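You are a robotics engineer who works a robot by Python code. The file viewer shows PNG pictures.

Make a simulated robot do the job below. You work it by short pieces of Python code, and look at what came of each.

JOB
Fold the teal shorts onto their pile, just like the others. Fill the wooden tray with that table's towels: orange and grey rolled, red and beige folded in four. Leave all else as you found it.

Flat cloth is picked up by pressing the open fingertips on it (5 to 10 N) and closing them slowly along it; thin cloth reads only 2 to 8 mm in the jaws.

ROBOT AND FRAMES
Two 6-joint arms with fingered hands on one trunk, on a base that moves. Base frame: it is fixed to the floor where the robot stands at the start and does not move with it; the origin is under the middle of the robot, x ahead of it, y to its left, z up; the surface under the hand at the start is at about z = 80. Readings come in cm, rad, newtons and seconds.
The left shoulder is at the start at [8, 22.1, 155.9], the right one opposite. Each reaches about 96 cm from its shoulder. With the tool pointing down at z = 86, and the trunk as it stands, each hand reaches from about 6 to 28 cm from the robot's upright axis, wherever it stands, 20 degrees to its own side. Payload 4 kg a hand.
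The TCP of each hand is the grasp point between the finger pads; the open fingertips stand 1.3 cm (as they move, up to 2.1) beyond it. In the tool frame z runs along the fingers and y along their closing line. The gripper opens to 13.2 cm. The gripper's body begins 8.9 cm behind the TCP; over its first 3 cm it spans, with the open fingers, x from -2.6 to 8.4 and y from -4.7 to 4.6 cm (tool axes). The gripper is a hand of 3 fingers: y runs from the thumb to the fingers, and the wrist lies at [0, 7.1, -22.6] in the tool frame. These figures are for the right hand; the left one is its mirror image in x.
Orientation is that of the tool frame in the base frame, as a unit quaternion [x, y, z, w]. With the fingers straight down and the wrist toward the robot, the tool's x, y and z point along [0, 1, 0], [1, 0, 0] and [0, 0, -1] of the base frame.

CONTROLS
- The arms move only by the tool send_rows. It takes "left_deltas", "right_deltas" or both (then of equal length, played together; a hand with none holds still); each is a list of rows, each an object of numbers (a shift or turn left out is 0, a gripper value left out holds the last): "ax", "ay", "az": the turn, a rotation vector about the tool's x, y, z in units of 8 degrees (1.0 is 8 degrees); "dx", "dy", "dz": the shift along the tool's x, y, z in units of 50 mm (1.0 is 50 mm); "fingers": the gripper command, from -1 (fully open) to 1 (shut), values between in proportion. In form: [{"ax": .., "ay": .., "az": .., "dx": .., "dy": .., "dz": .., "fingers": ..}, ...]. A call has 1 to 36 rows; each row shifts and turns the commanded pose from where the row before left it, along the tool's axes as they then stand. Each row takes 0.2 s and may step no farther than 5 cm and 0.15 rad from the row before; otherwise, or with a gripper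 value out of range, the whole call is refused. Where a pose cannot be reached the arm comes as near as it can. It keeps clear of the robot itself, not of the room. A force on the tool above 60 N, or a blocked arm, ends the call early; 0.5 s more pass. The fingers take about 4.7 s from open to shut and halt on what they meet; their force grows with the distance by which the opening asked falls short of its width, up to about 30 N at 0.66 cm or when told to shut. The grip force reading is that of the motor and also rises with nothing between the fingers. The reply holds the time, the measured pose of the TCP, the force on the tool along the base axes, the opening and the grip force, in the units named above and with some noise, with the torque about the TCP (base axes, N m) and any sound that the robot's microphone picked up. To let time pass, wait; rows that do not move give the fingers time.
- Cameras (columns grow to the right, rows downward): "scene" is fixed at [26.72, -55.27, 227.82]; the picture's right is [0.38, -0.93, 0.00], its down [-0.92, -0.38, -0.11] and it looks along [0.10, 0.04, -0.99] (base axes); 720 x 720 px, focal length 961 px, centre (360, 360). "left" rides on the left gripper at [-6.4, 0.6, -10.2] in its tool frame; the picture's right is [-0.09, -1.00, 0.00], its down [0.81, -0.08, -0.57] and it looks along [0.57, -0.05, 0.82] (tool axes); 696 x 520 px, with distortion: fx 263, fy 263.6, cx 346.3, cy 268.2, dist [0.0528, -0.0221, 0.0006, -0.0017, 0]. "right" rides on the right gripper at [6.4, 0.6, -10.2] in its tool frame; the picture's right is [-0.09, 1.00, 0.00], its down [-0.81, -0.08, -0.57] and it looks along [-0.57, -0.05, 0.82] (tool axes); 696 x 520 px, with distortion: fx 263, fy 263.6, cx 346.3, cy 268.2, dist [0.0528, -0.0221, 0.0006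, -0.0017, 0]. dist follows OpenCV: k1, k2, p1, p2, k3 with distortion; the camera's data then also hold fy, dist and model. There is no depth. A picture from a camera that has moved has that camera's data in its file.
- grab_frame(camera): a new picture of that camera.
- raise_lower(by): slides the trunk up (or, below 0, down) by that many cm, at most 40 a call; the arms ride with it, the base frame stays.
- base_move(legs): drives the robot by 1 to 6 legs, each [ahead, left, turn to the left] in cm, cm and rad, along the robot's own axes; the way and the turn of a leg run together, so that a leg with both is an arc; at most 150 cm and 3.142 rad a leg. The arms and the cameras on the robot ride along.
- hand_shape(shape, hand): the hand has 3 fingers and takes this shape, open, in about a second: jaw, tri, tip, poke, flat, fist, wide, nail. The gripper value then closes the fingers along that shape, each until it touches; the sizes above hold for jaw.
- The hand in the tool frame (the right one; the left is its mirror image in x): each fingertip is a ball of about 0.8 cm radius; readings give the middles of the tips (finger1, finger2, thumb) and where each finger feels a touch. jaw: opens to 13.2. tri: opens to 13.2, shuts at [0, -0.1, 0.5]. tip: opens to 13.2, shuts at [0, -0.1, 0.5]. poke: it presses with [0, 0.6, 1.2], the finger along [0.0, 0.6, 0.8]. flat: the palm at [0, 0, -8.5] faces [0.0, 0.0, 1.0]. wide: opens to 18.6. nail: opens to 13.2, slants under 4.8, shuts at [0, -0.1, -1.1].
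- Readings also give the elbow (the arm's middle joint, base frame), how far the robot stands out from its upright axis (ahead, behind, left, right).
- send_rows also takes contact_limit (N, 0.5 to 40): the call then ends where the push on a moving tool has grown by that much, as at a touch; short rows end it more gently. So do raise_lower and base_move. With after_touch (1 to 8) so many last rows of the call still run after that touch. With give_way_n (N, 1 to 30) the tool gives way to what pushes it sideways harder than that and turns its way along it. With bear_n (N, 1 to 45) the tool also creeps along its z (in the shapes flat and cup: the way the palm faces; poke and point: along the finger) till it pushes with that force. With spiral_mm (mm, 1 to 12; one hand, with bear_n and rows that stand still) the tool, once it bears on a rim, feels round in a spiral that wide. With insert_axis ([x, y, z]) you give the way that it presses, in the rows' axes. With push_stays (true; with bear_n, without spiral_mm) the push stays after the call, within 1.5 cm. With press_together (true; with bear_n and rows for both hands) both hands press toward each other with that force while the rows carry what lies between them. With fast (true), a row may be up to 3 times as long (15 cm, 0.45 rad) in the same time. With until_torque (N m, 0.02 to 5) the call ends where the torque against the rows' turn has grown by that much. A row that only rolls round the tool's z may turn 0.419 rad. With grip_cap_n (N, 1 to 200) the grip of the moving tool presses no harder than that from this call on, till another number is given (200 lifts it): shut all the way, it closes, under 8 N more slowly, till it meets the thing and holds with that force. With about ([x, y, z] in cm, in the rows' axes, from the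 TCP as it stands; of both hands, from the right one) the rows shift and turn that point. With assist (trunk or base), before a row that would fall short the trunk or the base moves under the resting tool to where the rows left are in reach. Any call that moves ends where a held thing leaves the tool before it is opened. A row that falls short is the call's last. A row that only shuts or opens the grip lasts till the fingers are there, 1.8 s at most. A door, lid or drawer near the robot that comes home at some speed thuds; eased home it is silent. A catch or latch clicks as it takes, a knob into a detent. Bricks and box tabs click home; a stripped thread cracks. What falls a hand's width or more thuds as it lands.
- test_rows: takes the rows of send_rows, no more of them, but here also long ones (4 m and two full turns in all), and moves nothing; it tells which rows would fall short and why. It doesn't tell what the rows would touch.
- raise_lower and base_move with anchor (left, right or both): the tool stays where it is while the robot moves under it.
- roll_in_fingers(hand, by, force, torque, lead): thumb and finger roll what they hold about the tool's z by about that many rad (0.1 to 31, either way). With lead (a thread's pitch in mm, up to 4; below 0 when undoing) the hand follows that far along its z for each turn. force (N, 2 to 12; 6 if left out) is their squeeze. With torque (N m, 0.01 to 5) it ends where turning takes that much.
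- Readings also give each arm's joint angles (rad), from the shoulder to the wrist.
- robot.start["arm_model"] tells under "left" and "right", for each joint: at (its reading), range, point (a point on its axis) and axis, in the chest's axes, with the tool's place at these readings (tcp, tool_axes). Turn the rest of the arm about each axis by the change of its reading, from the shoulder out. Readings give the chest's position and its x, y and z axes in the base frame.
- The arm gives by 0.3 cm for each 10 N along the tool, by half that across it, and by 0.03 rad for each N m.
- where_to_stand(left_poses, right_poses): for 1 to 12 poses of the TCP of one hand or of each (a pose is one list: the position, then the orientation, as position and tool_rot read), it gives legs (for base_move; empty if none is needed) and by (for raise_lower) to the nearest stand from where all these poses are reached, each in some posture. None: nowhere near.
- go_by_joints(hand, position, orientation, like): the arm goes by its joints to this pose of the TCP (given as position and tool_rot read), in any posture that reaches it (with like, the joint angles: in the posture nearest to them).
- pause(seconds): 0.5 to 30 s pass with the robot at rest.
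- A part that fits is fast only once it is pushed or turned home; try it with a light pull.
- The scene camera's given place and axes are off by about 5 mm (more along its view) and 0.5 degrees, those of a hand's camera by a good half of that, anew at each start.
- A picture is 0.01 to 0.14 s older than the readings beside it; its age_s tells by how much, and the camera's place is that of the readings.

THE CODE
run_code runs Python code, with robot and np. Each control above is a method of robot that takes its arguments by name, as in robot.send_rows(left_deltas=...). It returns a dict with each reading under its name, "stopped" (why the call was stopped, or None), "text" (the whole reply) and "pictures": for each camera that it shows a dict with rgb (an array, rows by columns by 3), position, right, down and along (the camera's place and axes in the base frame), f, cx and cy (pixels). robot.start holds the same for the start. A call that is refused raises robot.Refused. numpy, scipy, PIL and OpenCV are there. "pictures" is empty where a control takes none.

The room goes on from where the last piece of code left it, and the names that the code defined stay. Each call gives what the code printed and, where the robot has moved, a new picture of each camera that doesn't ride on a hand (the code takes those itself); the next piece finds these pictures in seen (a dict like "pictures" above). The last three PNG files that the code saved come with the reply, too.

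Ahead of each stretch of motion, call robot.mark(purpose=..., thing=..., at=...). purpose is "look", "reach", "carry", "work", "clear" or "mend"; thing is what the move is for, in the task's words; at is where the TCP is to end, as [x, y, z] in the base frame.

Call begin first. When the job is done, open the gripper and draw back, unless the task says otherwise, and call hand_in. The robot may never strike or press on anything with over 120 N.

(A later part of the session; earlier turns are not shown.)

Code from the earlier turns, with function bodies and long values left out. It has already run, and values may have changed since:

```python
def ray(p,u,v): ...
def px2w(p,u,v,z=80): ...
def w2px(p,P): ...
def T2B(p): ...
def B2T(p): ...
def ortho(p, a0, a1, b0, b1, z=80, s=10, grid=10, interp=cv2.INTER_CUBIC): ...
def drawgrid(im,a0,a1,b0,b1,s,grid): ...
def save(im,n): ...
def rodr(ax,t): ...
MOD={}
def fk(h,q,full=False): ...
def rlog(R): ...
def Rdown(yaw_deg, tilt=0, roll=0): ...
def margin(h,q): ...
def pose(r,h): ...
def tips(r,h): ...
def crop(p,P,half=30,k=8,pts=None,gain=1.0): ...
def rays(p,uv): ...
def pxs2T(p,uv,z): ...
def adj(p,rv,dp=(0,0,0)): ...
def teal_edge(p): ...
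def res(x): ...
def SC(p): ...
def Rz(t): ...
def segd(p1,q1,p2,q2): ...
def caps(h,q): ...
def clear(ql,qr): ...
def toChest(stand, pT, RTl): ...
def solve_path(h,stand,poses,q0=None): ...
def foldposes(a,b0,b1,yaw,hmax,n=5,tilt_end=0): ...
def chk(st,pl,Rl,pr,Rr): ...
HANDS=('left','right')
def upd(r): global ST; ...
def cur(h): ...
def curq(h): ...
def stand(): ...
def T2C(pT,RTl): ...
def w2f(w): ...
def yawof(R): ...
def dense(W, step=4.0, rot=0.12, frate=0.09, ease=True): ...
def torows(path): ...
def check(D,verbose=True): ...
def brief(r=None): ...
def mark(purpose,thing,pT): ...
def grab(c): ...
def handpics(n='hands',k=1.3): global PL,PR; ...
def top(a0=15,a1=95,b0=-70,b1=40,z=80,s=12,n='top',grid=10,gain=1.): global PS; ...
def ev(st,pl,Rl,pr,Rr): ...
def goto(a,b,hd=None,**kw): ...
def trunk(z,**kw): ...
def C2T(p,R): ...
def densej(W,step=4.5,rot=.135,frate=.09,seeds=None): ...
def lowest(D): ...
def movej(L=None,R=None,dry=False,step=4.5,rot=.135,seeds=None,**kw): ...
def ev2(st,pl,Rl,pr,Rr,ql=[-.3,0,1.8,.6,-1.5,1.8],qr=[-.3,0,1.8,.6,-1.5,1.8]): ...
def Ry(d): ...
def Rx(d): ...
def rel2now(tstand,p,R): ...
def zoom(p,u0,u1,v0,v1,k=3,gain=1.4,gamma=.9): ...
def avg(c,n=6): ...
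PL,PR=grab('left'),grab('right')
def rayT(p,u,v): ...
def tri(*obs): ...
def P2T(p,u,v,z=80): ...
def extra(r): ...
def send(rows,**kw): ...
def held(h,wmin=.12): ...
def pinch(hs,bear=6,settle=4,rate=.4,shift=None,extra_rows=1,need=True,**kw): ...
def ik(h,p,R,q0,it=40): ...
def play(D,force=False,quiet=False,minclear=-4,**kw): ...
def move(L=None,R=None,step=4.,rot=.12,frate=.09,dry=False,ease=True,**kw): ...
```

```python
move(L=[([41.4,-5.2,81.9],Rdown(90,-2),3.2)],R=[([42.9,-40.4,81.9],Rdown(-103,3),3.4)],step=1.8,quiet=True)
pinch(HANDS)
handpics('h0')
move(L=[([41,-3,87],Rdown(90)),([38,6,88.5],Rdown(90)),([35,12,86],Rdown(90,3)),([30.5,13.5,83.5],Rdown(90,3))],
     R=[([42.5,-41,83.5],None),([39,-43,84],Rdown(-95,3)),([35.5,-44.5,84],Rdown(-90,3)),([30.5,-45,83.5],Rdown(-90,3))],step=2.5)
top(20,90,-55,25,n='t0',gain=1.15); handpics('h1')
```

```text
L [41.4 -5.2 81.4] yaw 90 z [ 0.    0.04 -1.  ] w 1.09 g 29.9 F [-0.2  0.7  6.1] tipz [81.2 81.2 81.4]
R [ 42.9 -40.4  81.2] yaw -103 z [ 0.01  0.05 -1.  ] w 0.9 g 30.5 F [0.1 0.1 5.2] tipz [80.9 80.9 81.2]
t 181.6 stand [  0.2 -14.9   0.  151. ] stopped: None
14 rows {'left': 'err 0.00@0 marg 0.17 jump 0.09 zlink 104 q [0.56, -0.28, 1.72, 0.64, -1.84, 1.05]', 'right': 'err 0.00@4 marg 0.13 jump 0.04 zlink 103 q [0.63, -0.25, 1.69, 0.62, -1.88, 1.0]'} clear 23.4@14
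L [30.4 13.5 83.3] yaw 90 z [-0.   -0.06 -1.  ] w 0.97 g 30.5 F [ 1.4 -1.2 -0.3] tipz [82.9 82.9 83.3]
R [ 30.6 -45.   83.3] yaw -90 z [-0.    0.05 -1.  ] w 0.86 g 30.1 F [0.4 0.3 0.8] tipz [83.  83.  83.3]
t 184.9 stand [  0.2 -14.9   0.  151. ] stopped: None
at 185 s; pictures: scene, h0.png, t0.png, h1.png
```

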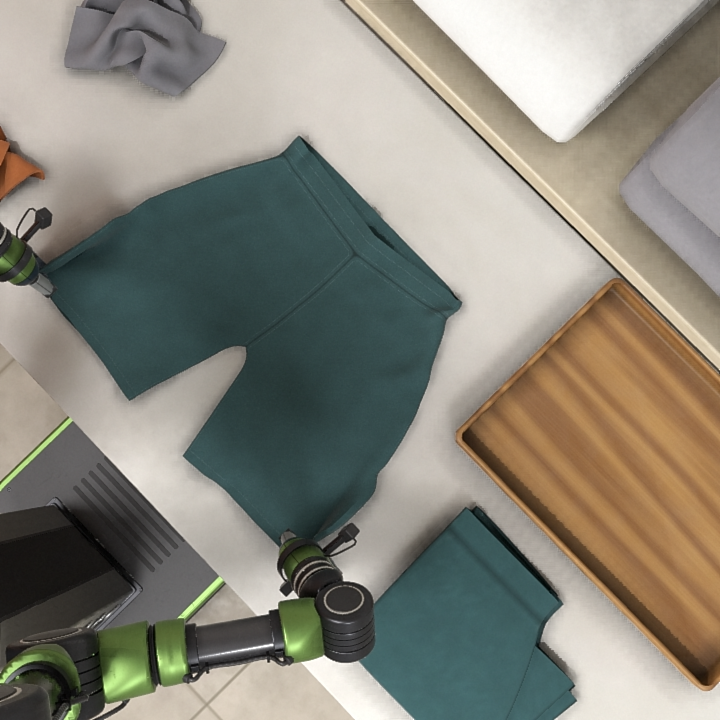

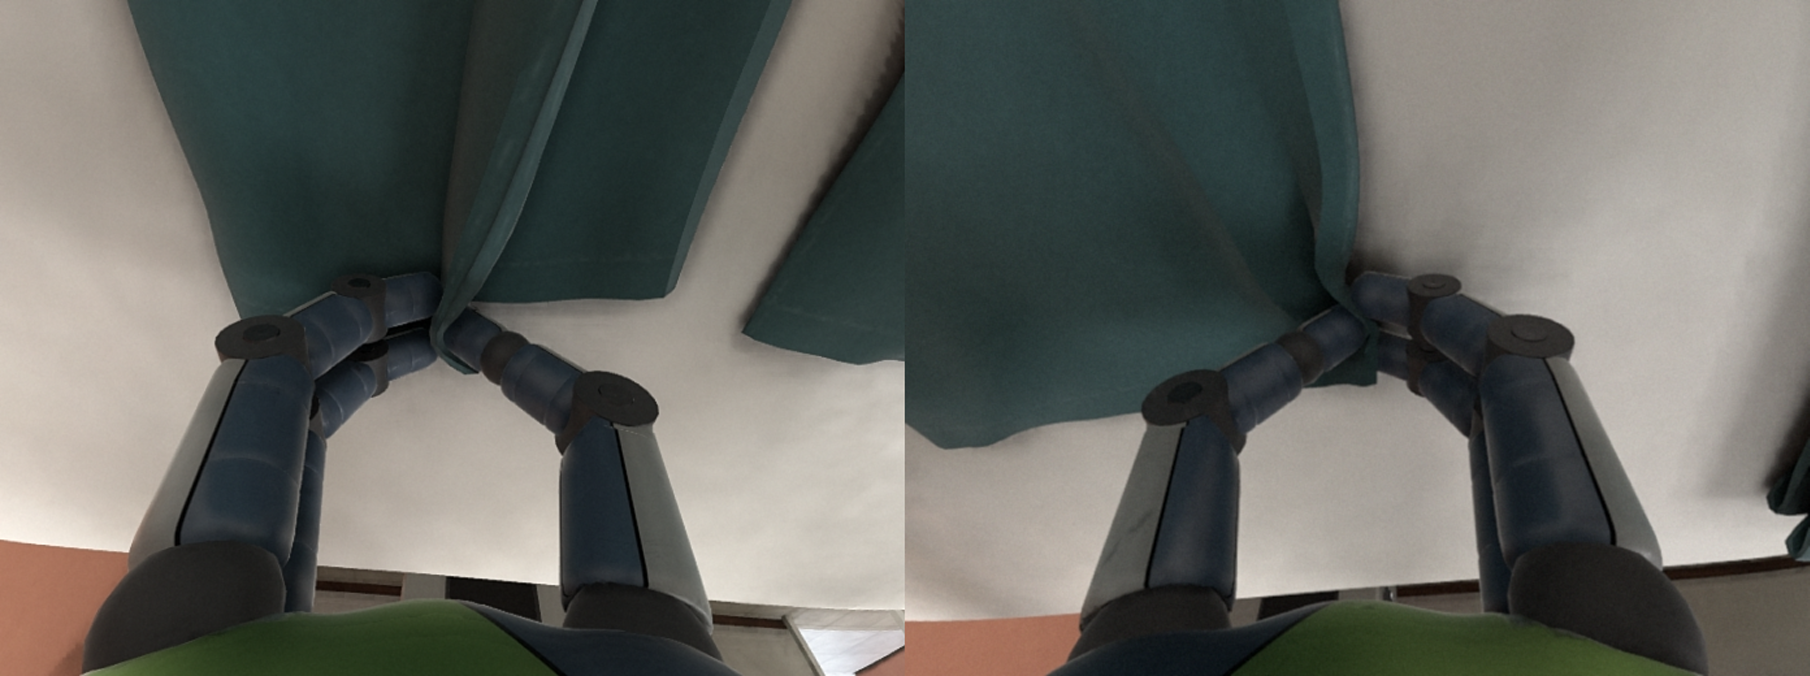

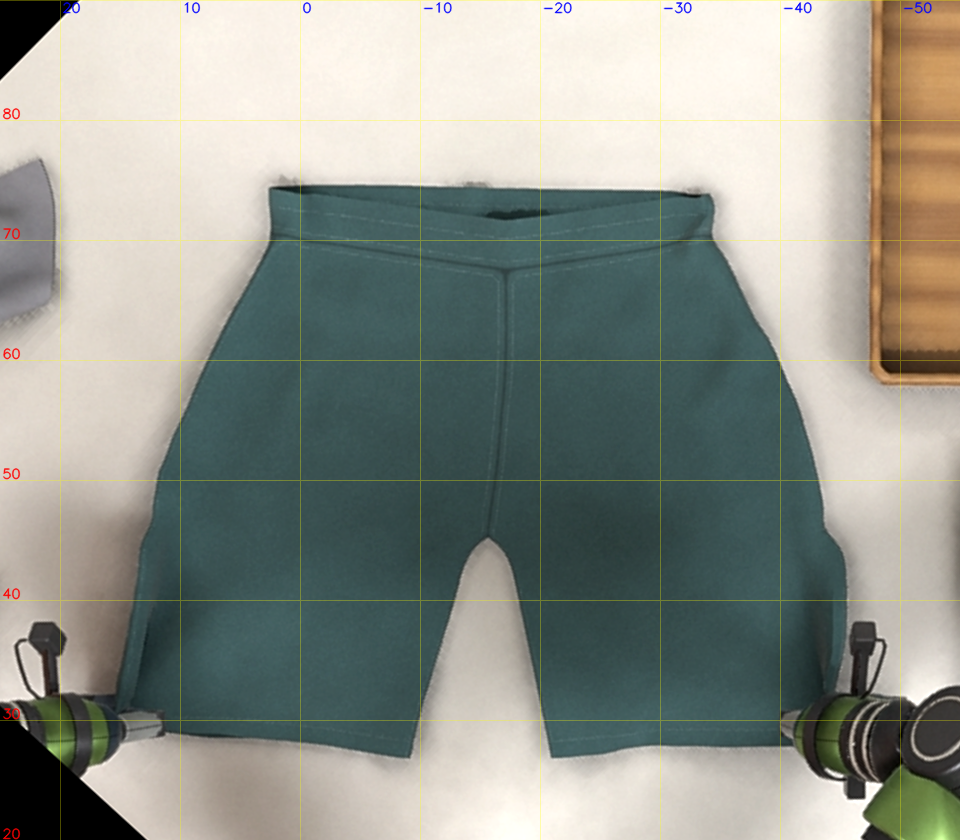

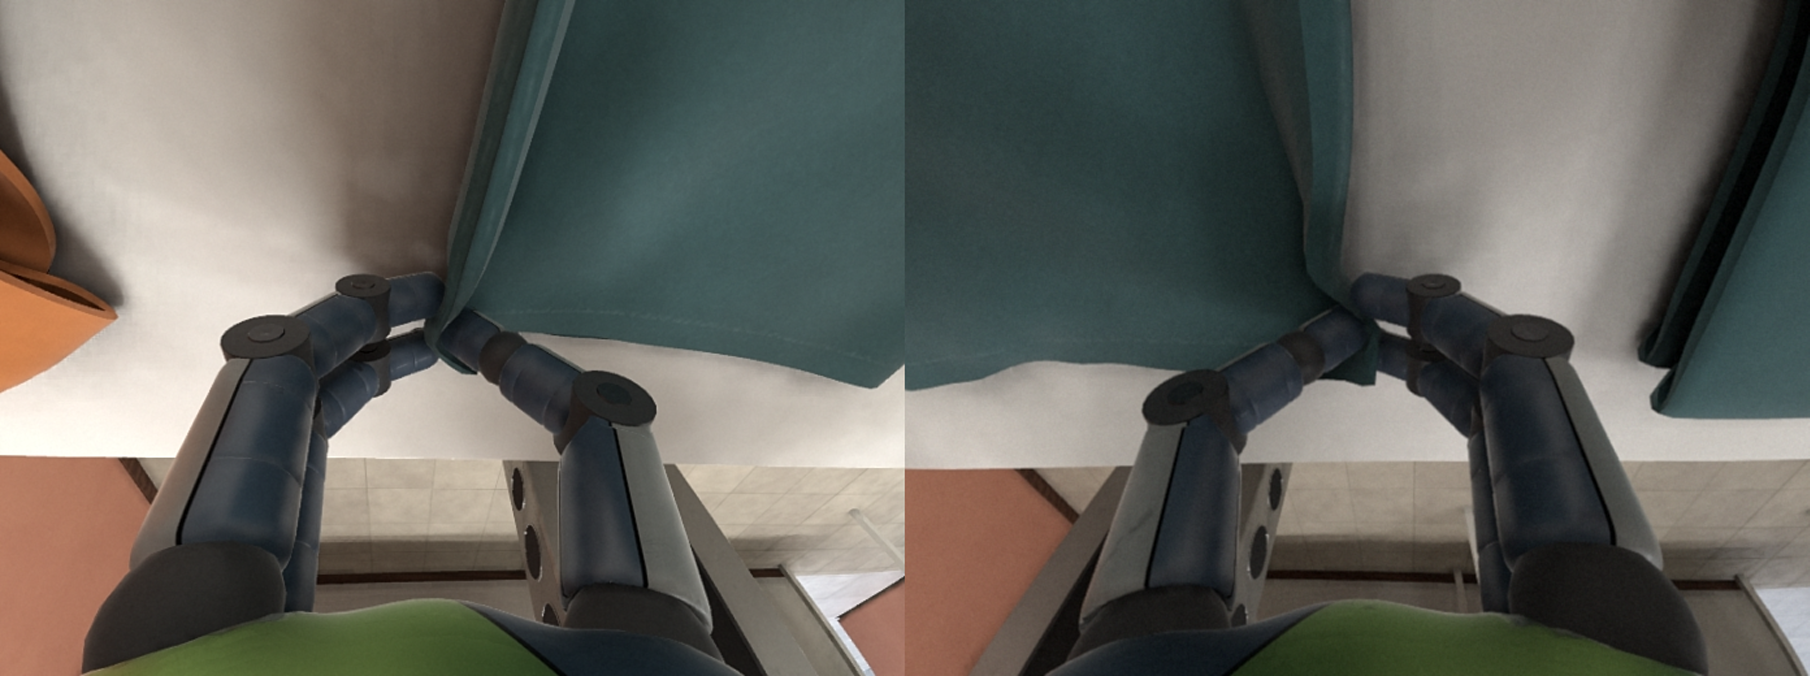

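```python
Q180=[-.3,0,1.8,-.3,-1.0,-2.6]
for st in [(0,-30,0,146),(0,-30,0,152),(3,-30,10,146),(4,-31,17,145)]:
    print(st,ev2(st,[47,-20,81.5],Rdown(180),[47,-40,81.5],Rdown(180),Q180,Q180))
for st,a,z,p in [((0,-30,0,146),47,100,10),((0,-30,0,158),50,116,25),((-10,-70,0,158),53,116,25),((-10,-70,0,158),40,100,40),((-10,-70,0,158),26,86,50),((-16,-70,0,158),26,86,60),((-20,-70,0,150),26,86,60)]:
    print(st,a,z,p,ev2(st,[a,st[1]+10,z],Ry(-p)@Rdown(180),[a,st[1]-10,z],Ry(-p)@Rdown(180),Q180,Q180))
Q0=[-.3,0,1.8,0,-1.5,0]
for st in [(0,-30,0,158),(-4,-30,0,158)]:
    print(st,ev2(st,[47,-20,81.5],Rdown(0),[47,-40,81.5],Rdown(0),Q0,Q0))
for st,a,z,p in [((0,-30,0,158),47,100,30),((0,-30,0,158),50,116,50),((-10,-70,0,158),53,116,50),((-10,-70,0,158),40,100,55),((-10,-70,0,158),26,86,60),((-10,-70,0,158),26,86,75)]:
    print(st,a,z,p,ev2(st,[a,st[1]+10,z],Ry(-p)@Rdown(0),[a,st[1]-10,z],Ry(-p)@Rdown(0),Q0,Q0))
```

```text
(0, -30, 0, 146) (7.0, 0.32, 0.33, [-0.36, -0.1, 1.66, -0.29, -0.91, -2.68], [-0.37, -0.1, 1.65, -0.29, -0.91, -2.67])
(0, -30, 0, 152) (7.0, 0.39, 0.41, [-0.36, -0.07, 1.45, -0.34, -0.74, -2.61], [-0.37, -0.07, 1.44, -0.35, -0.74, -2.59])
(3, -30, 10, 146) (7.0, 0.34, 0.37, [-0.55, -0.07, 1.63, -0.3, -0.92, -2.66], [-0.22, -0.28, 1.82, -0.32, -0.91, -2.63])
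(4, -31, 17, 145) (7.0, 0.29, 0.41, [-0.64, -0.03, 1.62, -0.27, -0.93, -2.71], [-0.13, -0.37, 1.92, -0.34, -0.92, -2.59])
(0, -30, 0, 146) 47 100 10 (7.0, 0.23, 0.24, [-0.4, -0.14, 2.2, -0.32, -1.24, -2.77], [-0.41, -0.14, 2.19, -0.33, -1.24, -2.76])
(0, -30, 0, 158) 50 116 25 (7.0, 0.3, 0.32, [-0.43, -0.19, 2.25, -0.46, -1.02, -2.7], [-0.44, -0.18, 2.25, -0.47, -1.02, -2.69])
(-10, -70, 0, 158) 53 116 25 (7.0, 0.19, 0.2, [-0.3, 0.13, 1.91, -0.33, -0.95, -2.82], [-0.3, 0.13, 1.91, -0.34, -0.95, -2.81])
(-10, -70, 0, 158) 40 100 40 (7.0, 0.81, 0.82, [-0.5, -0.32, 1.75, -1.46, -0.49, -1.6], [-0.51, -0.32, 1.75, -1.46, -0.5, -1.6])
(-10, -70, 0, 158) 26 86 50 (7.0, 0.77, 0.75, [-1.1, -0.34, 1.15, -1.91, -1.23, -0.75], [-1.11, -0.33, 1.14, -1.9, -1.24, -0.76])
(-16, -70, 0, 158) 26 86 60 (7.0, 0.58, 0.6, [-0.83, -0.16, 0.82, -2.28, -1.29, -0.5], [-0.85, -0.15, 0.81, -2.27, -1.3, -0.5])
(-20, -70, 0, 150) 26 86 60 (7.0, 0.55, 0.57, [-0.67, -0.3, 1.29, -2.31, -0.99, -0.68], [-0.69, -0.29, 1.28, -2.3, -1.0, -0.69])
(0, -30, 0, 158) (2.2, 0.3, 0.29, [-0.25, 0.56, 0.34, 0.16, -1.58, 0.2], [-0.26, 0.57, 0.32, 0.17, -1.57, 0.2])
(-4, -30, 0, 158) (False, False)
(0, -30, 0, 158) 47 100 30 (2.2, 0.08, 0.08, [-0.34, -0.06, 1.82, 0.06, -1.93, 0.35], [-0.35, -0.06, 1.81, 0.07, -1.92, 0.37])
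(0, -30, 0, 158) 50 116 50 (2.2, 0.02, 0.02, [-0.39, -0.08, 2.23, -0.07, -1.99, 0.35], [-0.4, -0.08, 2.22, -0.07, -1.99, 0.36])
(-10, -70, 0, 158) 53 116 50 (2.2, 0.09, 0.09, [-0.27, 0.23, 1.85, -0.05, -1.92, 0.25], [-0.28, 0.23, 1.85, -0.05, -1.91, 0.26])
(-10, -70, 0, 158) 40 100 55 (2.2, 0.62, 0.62, [-0.41, -0.22, 1.84, -0.1, -1.39, 0.41], [-0.42, -0.21, 1.84, -0.1, -1.39, 0.43])
(-10, -70, 0, 158) 26 86 60 (2.2, 0.73, 0.74, [-0.78, -0.42, 1.52, -0.32, -0.88, 0.96], [-0.8, -0.42, 1.52, -0.32, -0.88, 0.98])
(-10, -70, 0, 158) 26 86 75 (2.2, 0.75, 0.76, [-0.98, -0.4, 1.33, -0.79, -0.74, 1.53], [-1.0, -0.39, 1.33, -0.79, -0.74, 1.54])
at 185 s; pictures: none, as the robot has not moved
```

```python
move(L=[([30.2,12.5,82.5],None),([30.2,12.5,82.5],None),([30.2,12.5,82.5],None)],
     R=[([30.2,-43.6,82.3],None),([30.2,-44.8,82.5],None,3.0),([33,-46,88],Rdown(-90),3.3)],step=2.5,quiet=True)
held('left')
move(R=[([50,-30,93],Rdown(-100,0),3.3),([57,-20,94],Rdown(-105,-3),3.3)],quiet=True)
goto(3,-4,17,anchor='left'); trunk(144,anchor='left')
top(20,90,-55,25,n='t0',gain=1.15)
move(R=[([71.8,1,85.5],Rdown(-90,-3),3.3)])
handpics('h1'); save(ortho(PR,62,82,-10,10,z=80.5,s=30,grid=5),'o')
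```

```text
L [30.3 12.5 82.5] yaw 90 z [-0.   -0.05 -1.  ] w 0.94 g 30.3 F [0.4 0.4 0.2] tipz [82.2 82.1 82.5]
R [58.7  7.8 93.9] yaw -88 z [ 0.   -0.05 -1.  ] w 3.2 g 0.0 F [-0.4  0.2  1. ] tipz [93.5 93.4 93.4]
t 194.4 stand [  2.7  -3.7  17.  151. ] stopped: None
L [30.3 12.6 82.5] yaw 90 z [-0.   -0.05 -1.  ] w 0.9 g 30.2 F [ 0.3  0.1 -0.2] tipz [82.2 82.2 82.6]
R [58.7  7.8 86.9] yaw -88 z [ 0.   -0.05 -1.  ] w 3.2 g 0.0 F [-0.2  0.2  1.3] tipz [86.6 86.5 86.4]
t 196.1 stand [  2.7  -3.7  17.  144.1] stopped: None
6 rows {'right': 'err 0.00@4 marg 0.62 jump 0.13 zlink 109 q [-0.01, 0.59, 0.89, 0.64, -1.32, 1.77]'} clear 15.5@0
L [30.3 12.5 82.5] yaw 90 z [-0.   -0.05 -1.  ] w 0.9 g 30.4 F [0.3 0.1 0. ] tipz [82.2 82.2 82.6]
R [71.7  1.  85.5] yaw -90 z [ 0.   -0.05 -1.  ] w 3.2 g 0.0 F [-0.6 -0.2  1. ] tipz [85.1 85.  85. ]
t 197.9 stand [  2.7  -3.7  17.  144. ] stopped: None
at 198 s; pictures: scene, t0.png, h1.png, o.png
```

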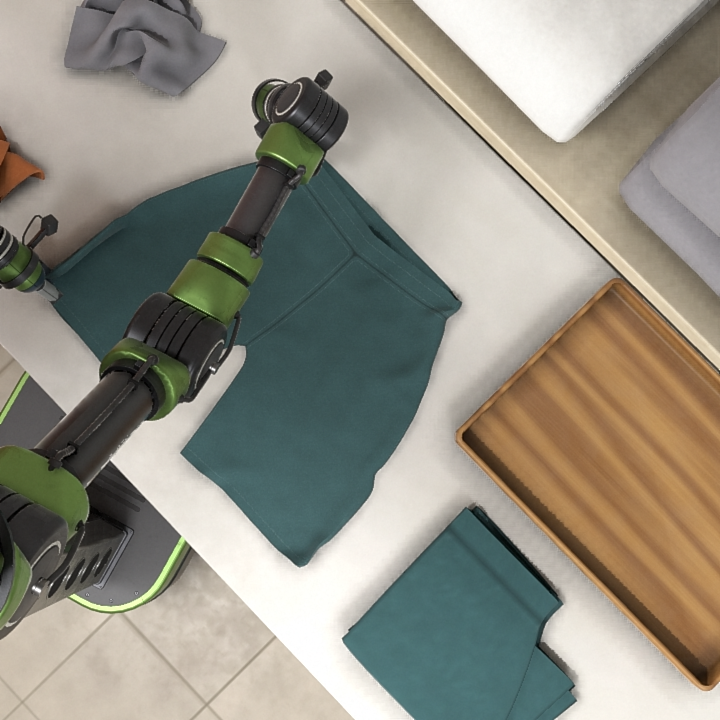

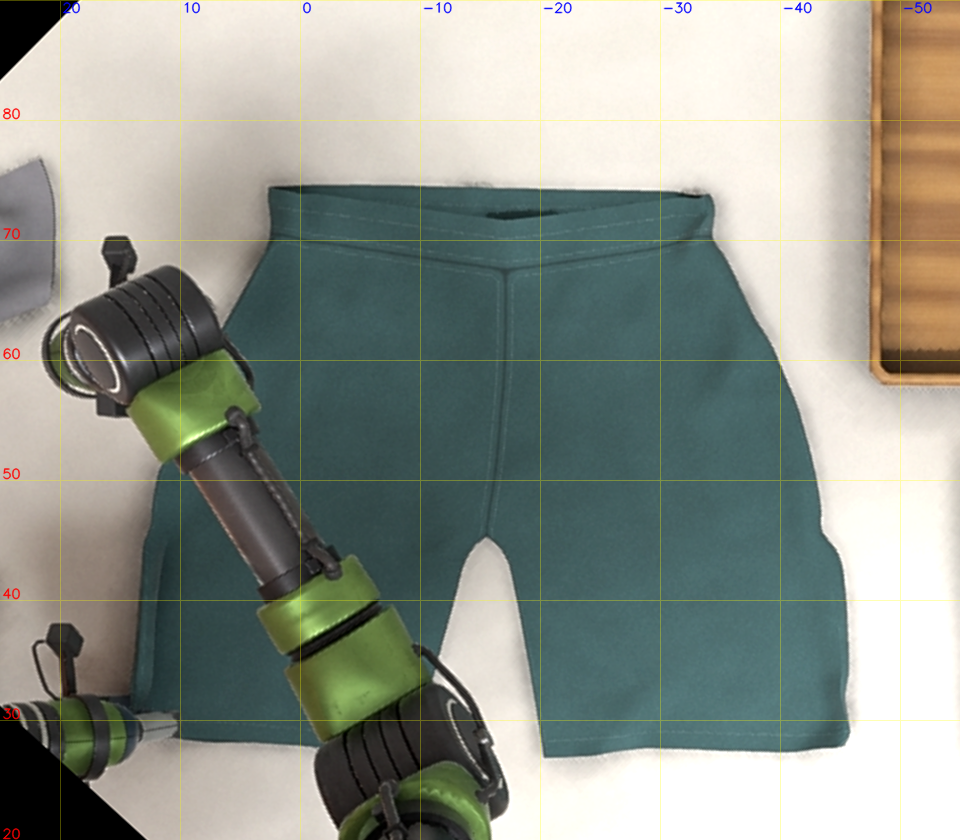

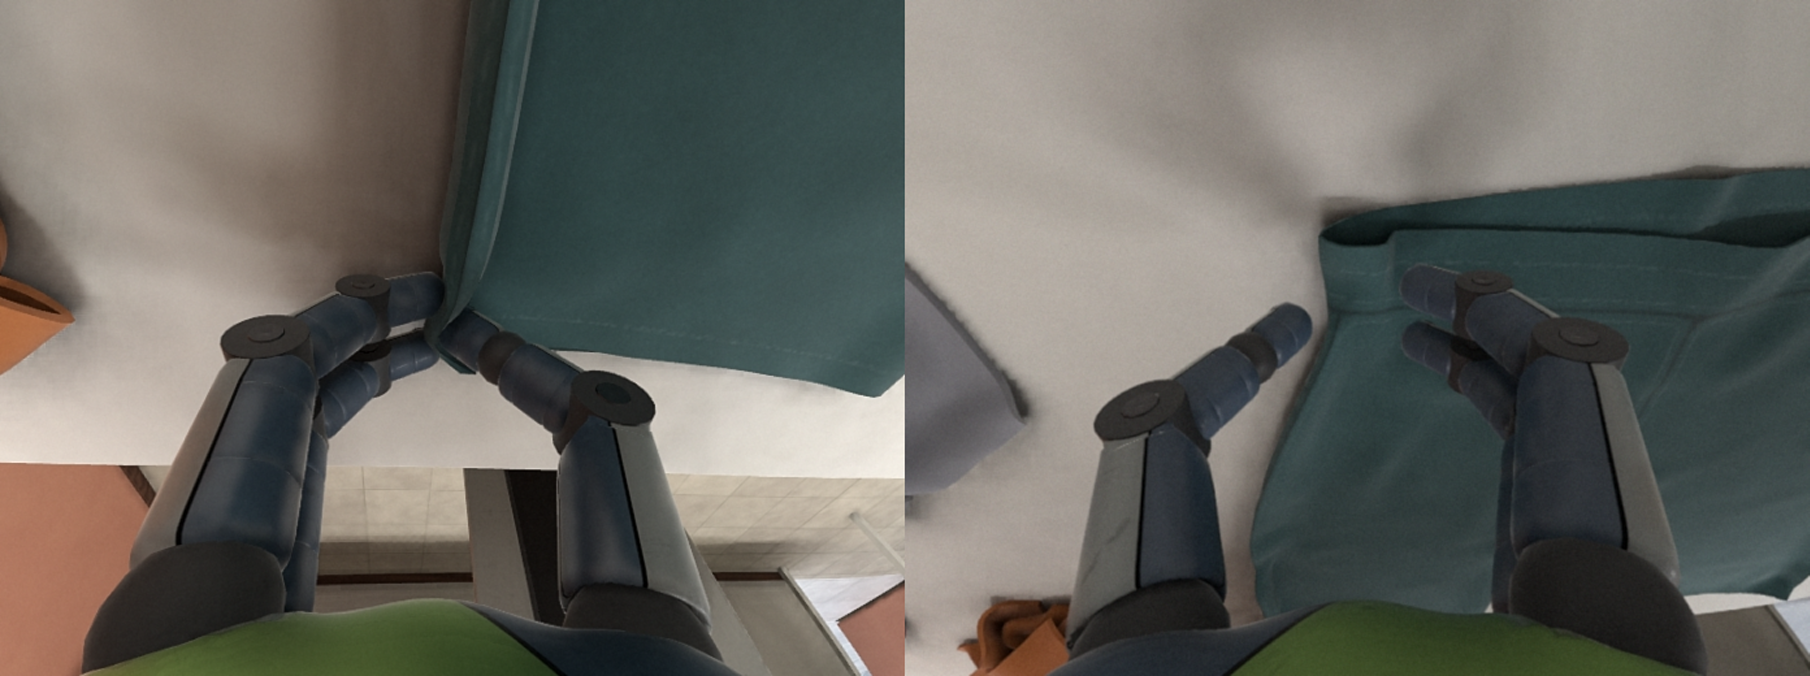

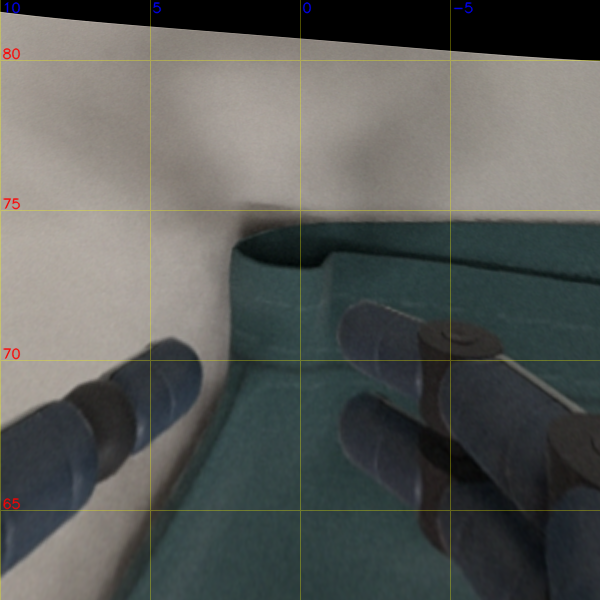

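```python
move(R=[([71.4,1,81.9],Rdown(-90,-3),3.3)],step=1.8,quiet=True)
pinch(['right'],shift={'right':[0,-.6,0]})
mark('work','teal shorts',[30,-43,83])
move(L=[([30.2,11.5,86],Rdown(90,0)),([30,2,96],Rdown(90,-12))],R=[([71.4,0,84],Rdown(-90,0)),([72,-2.5,89],Rdown(-90,12))],step=2.5,quiet=True)
held('left');held('right')
goto(2.7,-29.7)
move(L=[([29.4,-35,93],Rdown(90,-28))],R=[([71.9,-29.7,87],Rdown(-90,33))],step=2.5)
handpics('h1'); top(20,90,-55,25,n='t0',gain=1.15)
```

```text
L [30.3 12.6 82.5] yaw 90 z [-0.   -0.05 -1.  ] w 0.9 g 30.1 F [0.2 0.4 0.1] tipz [82.2 82.2 82.6]
R [71.5  0.5 81.4] yaw -90 z [ 0.   -0.05 -1.  ] w 0.97 g 29.9 F [0.2 0.7 6.8] tipz [81.2 81.2 81.3]
t 203.8 stand [  2.7  -3.7  17.  144.1] stopped: None
L [ 30.1 -24.3  96. ] yaw 90 z [-0.01  0.21 -0.98] w 0.86 g 30.2 F [-0.2  0.2 -0.7] tipz [95.9 95.9 95.9]
R [ 72.  -28.8  88.8] yaw -90 z [-0.01  0.21 -0.98] w 0.9 g 29.9 F [-0.8 -1.   0.7] tipz [88.4 88.4 89. ]
t 207.9 stand [  2.7 -30.3  17.1 144. ] stopped: None
7 rows {'left': 'err 0.00@0 marg 0.22 jump 0.08 zlink 106 q [-1.2, 0.11, 1.83, 0.14, -1.78, 2.51]', 'right': 'err 0.01@0 marg 0.53 jump 0.07 zlink 102 q [0.28, 0.55, 0.78, 1.28, -1.48, 1.35]'} clear -1.9@7
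L [ 29.4 -34.7  93. ] yaw 90 z [ 0.    0.47 -0.88] w 0.86 g 30.0 F [-0.4  0.8 -1.1] tipz [93.2 93.2 92.8]
R [ 71.9 -29.5  87. ] yaw -90 z [ 0.    0.54 -0.84] w 0.86 g 30.2 F [-1.6 -1.5  1.7] tipz [86.5 86.5 87.4]
t 210.7 stand [  2.7 -30.3  17.1 144. ] stopped: None
at 211 s; pictures: scene, h1.png, t0.png
```

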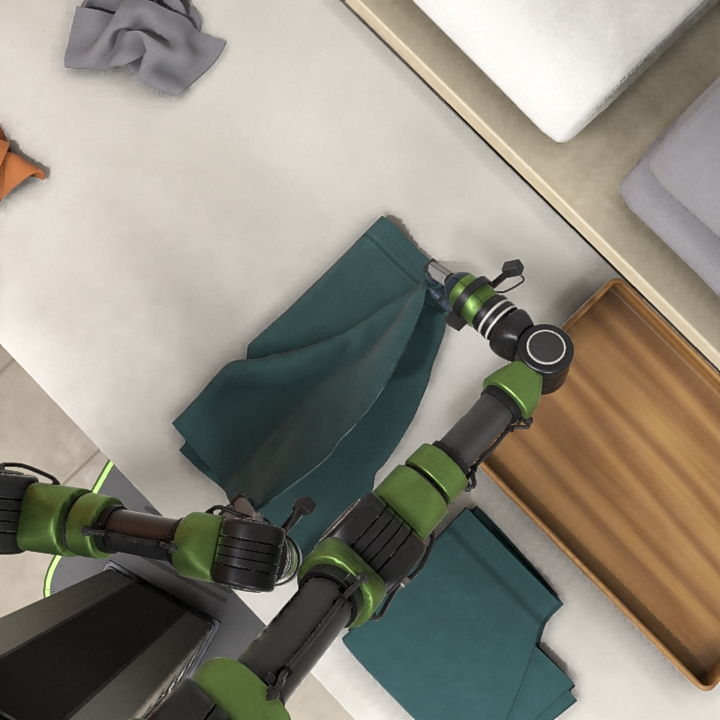

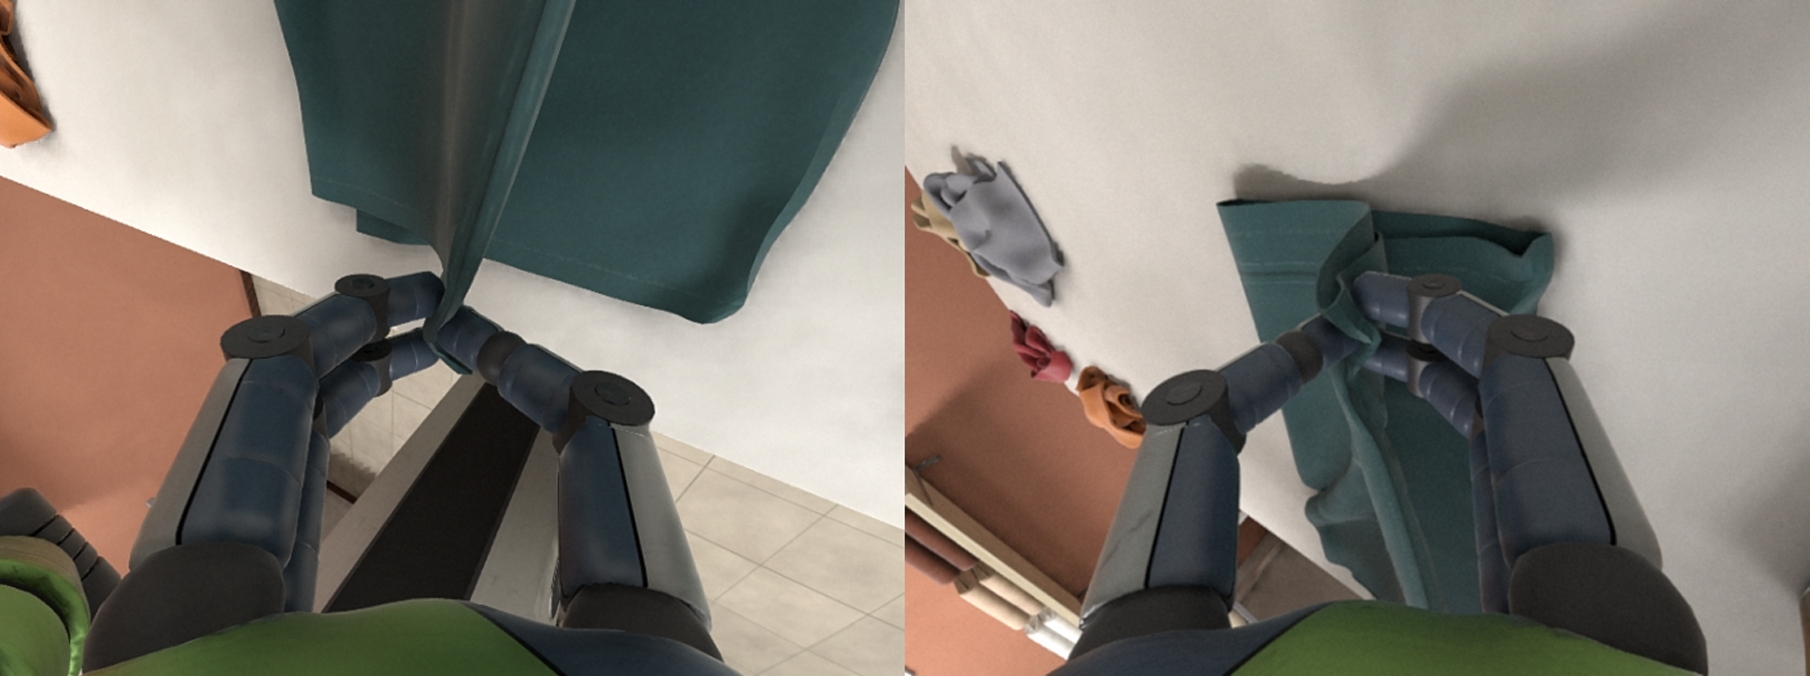

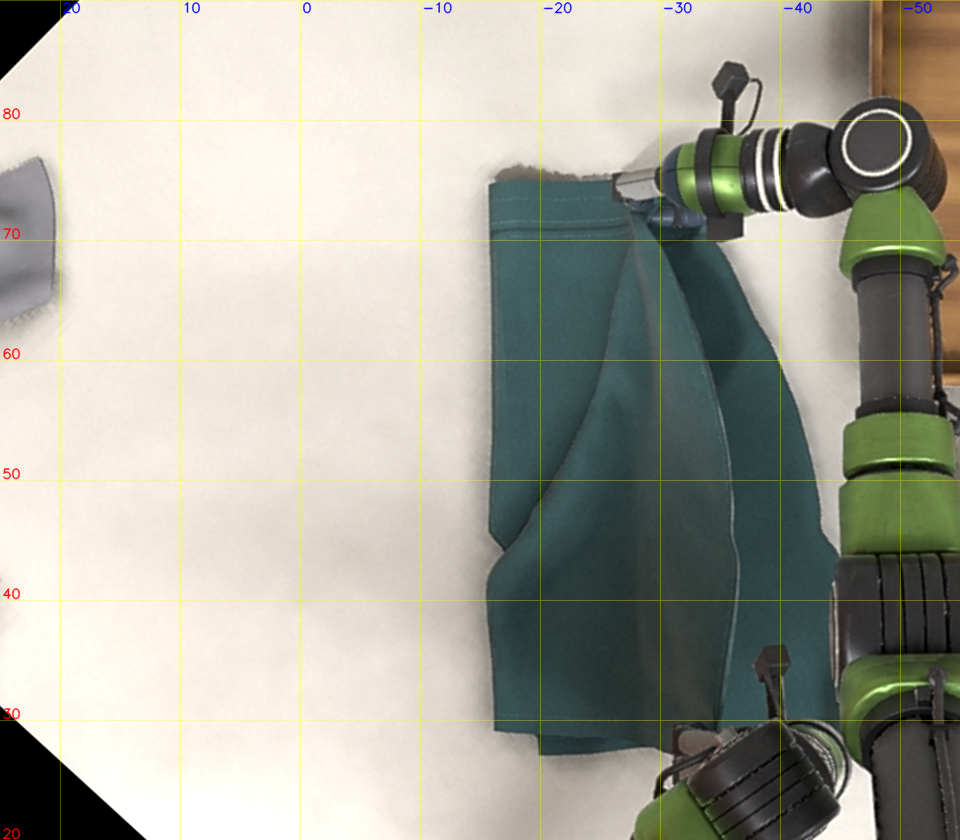

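```python
move(L=[([28.9,-41,88.5],Rdown(90,-28)),([29,-44,83.2],Rdown(90,-30))],R=[([71.6,-31.2,85.3],Rdown(-90,33)),([71.2,-32.2,83.4],Rdown(-90,33))],step=2)
handpics('h1'); top(20,90,-55,25,n='t0',gain=1.15)
```

```text
9 rows {'left': 'err 0.01@1 marg 0.24 jump 0.09 zlink 106 q [-1.34, 0.32, 1.27, 0.09, -1.43, 2.6]', 'right': 'err 0.01@9 marg 0.51 jump 0.04 zlink 99 q [0.33, 0.6, 0.57, 1.28, -1.49, 1.18]'} clear -3.0@3
L [ 28.9 -44.   83.2] yaw 90 z [-0.    0.5  -0.87] w 0.86 g 30.1 F [-0.3  1.  -0.4] tipz [83.4 83.4 83. ]
R [ 71.1 -32.1  83.5] yaw -90 z [-0.    0.54 -0.84] w 0.86 g 30.0 F [-1.7 -2.1  2. ] tipz [83.  82.9 83.8]
t 213.4 stand [  2.7 -30.3  17.1 144. ] stopped: None
at 214 s; pictures: scene, h1.png, t0.png
```

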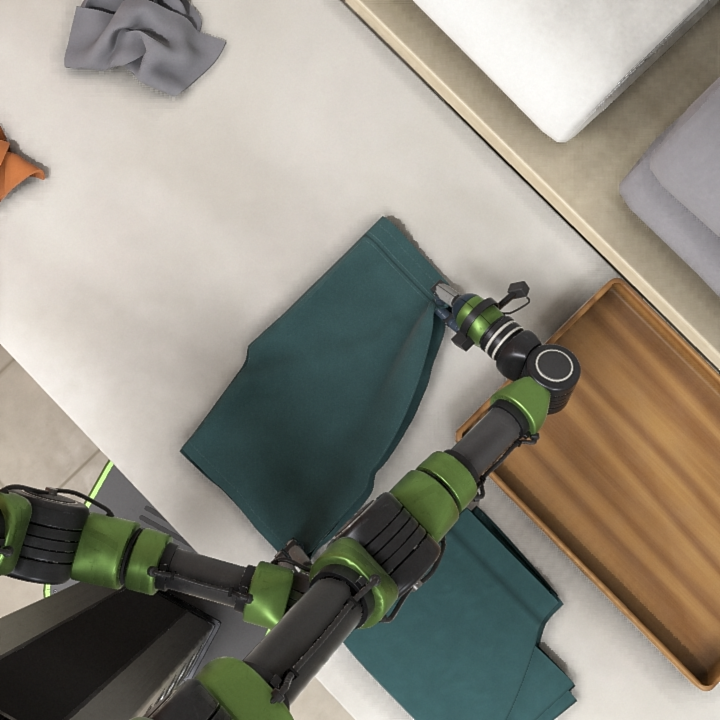

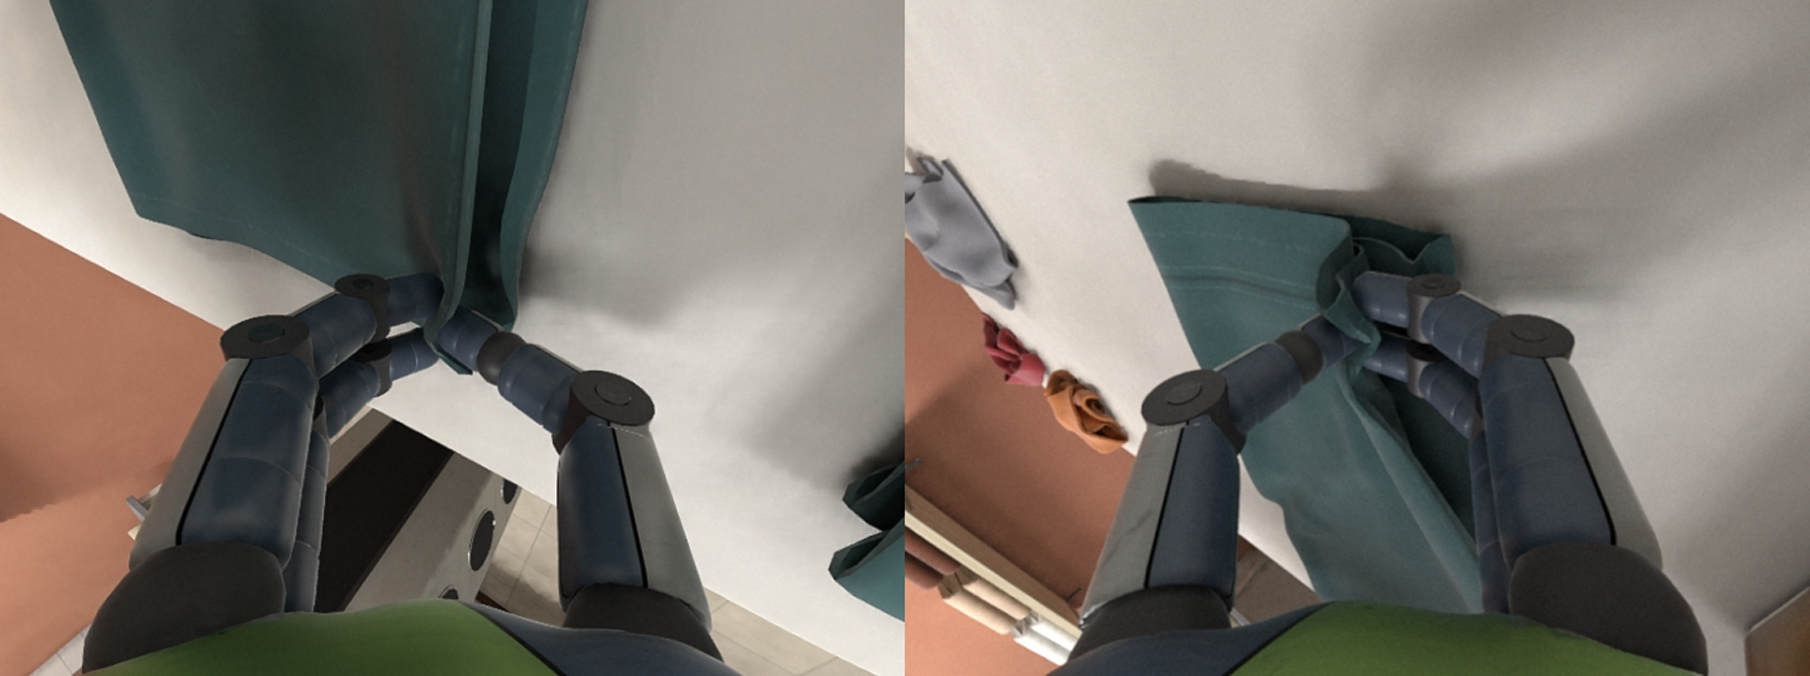

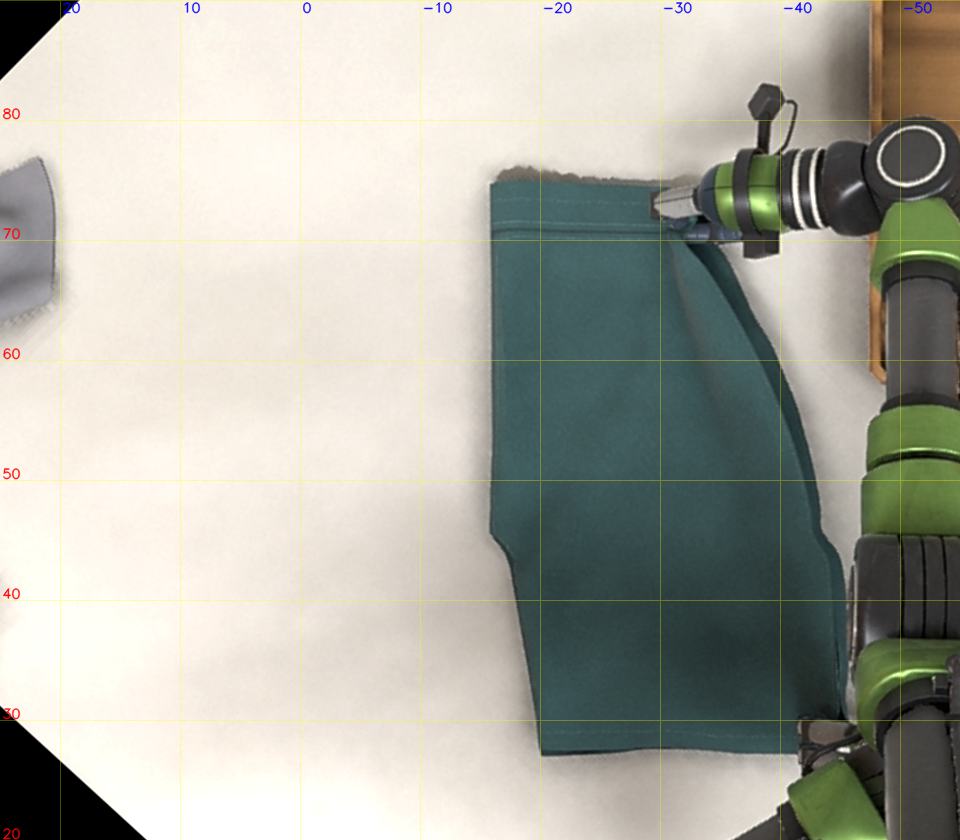

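```python
mark('clear','teal shorts',[29,-45,87.5])
move(L=[([29.1,-44.6,83.2],None,2.5),([29,-47,83.8],Rdown(90,-22),3.5),([28.5,-44,87.5],Rdown(90,-6),4)],
     R=[([71.1,-32.9,83.3],None,2.8),([71,-35.8,83.6],Rdown(-90,26),3.5),([70.5,-39,88],Rdown(-90,28),4)],step=2)
handpics('h1'); top(20,90,-55,25,n='t0',gain=1.15)
D=movej(L=[([36,-22,96],Rdown(80),5),([47,-19,92],Rdown(180),7)],R=[([62,-48,96],Rdown(-85,10),5),([47,-41,92],Rdown(180),7)],dry=True,rot=.145,step=4.8)
```

```text
12 rows {'left': 'err 0.00@0 marg 0.40 jump 0.13 zlink 106 q [-1.23, 0.08, 1.71, 0.36, -1.31, 2.49]', 'right': 'err 0.00@0 marg 0.36 jump 0.09 zlink 99 q [0.43, 0.48, 0.97, 1.17, -1.65, 1.41]'} clear -1.6@9
L [ 28.4 -44.   87.6] yaw 90 z [-0.    0.11 -0.99] w 3.82 g 0.0 F [-0.1  0.1 -0.7] tipz [87.3 87.4 86.9]
R [ 70.5 -39.   87.9] yaw -90 z [ 0.    0.47 -0.88] w 3.9 g 0.1 F [-1.  -1.4  0.9] tipz [86.2 86.1 88.9]
t 216.5 stand [  2.8 -30.3  17.1 144. ] stopped: None
Traceback (most recent call last):
  File "code56", line 6, in <module>
    D=movej(L=[([36,-22,96],Rdown(80),5),([47,-19,92],Rdown(180),7)],R=[([62,-48,96],Rdown(-85,10),5),([47,-41,92],Rdown(180),7)],dry=True,rot=.145,step=4.8)
  File "code14", line 45, in movej
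    D=densej({h:w for h,w in (('left',L),('right',R)) if w is not None},step,rot,seeds=seeds); lowest(D)
  File "code14", line 16, in densej
    if not cands: raise RuntimeError(f'no ik {h} {wp[0]}')
                  ^^^^^^^^^^^^^^^^^^^^^^^^^^^^^^^^^^^^^^^^
RuntimeError: no ik right [62, -48, 96]
at 216 s; pictures: scene, h1.png, t0.png
```

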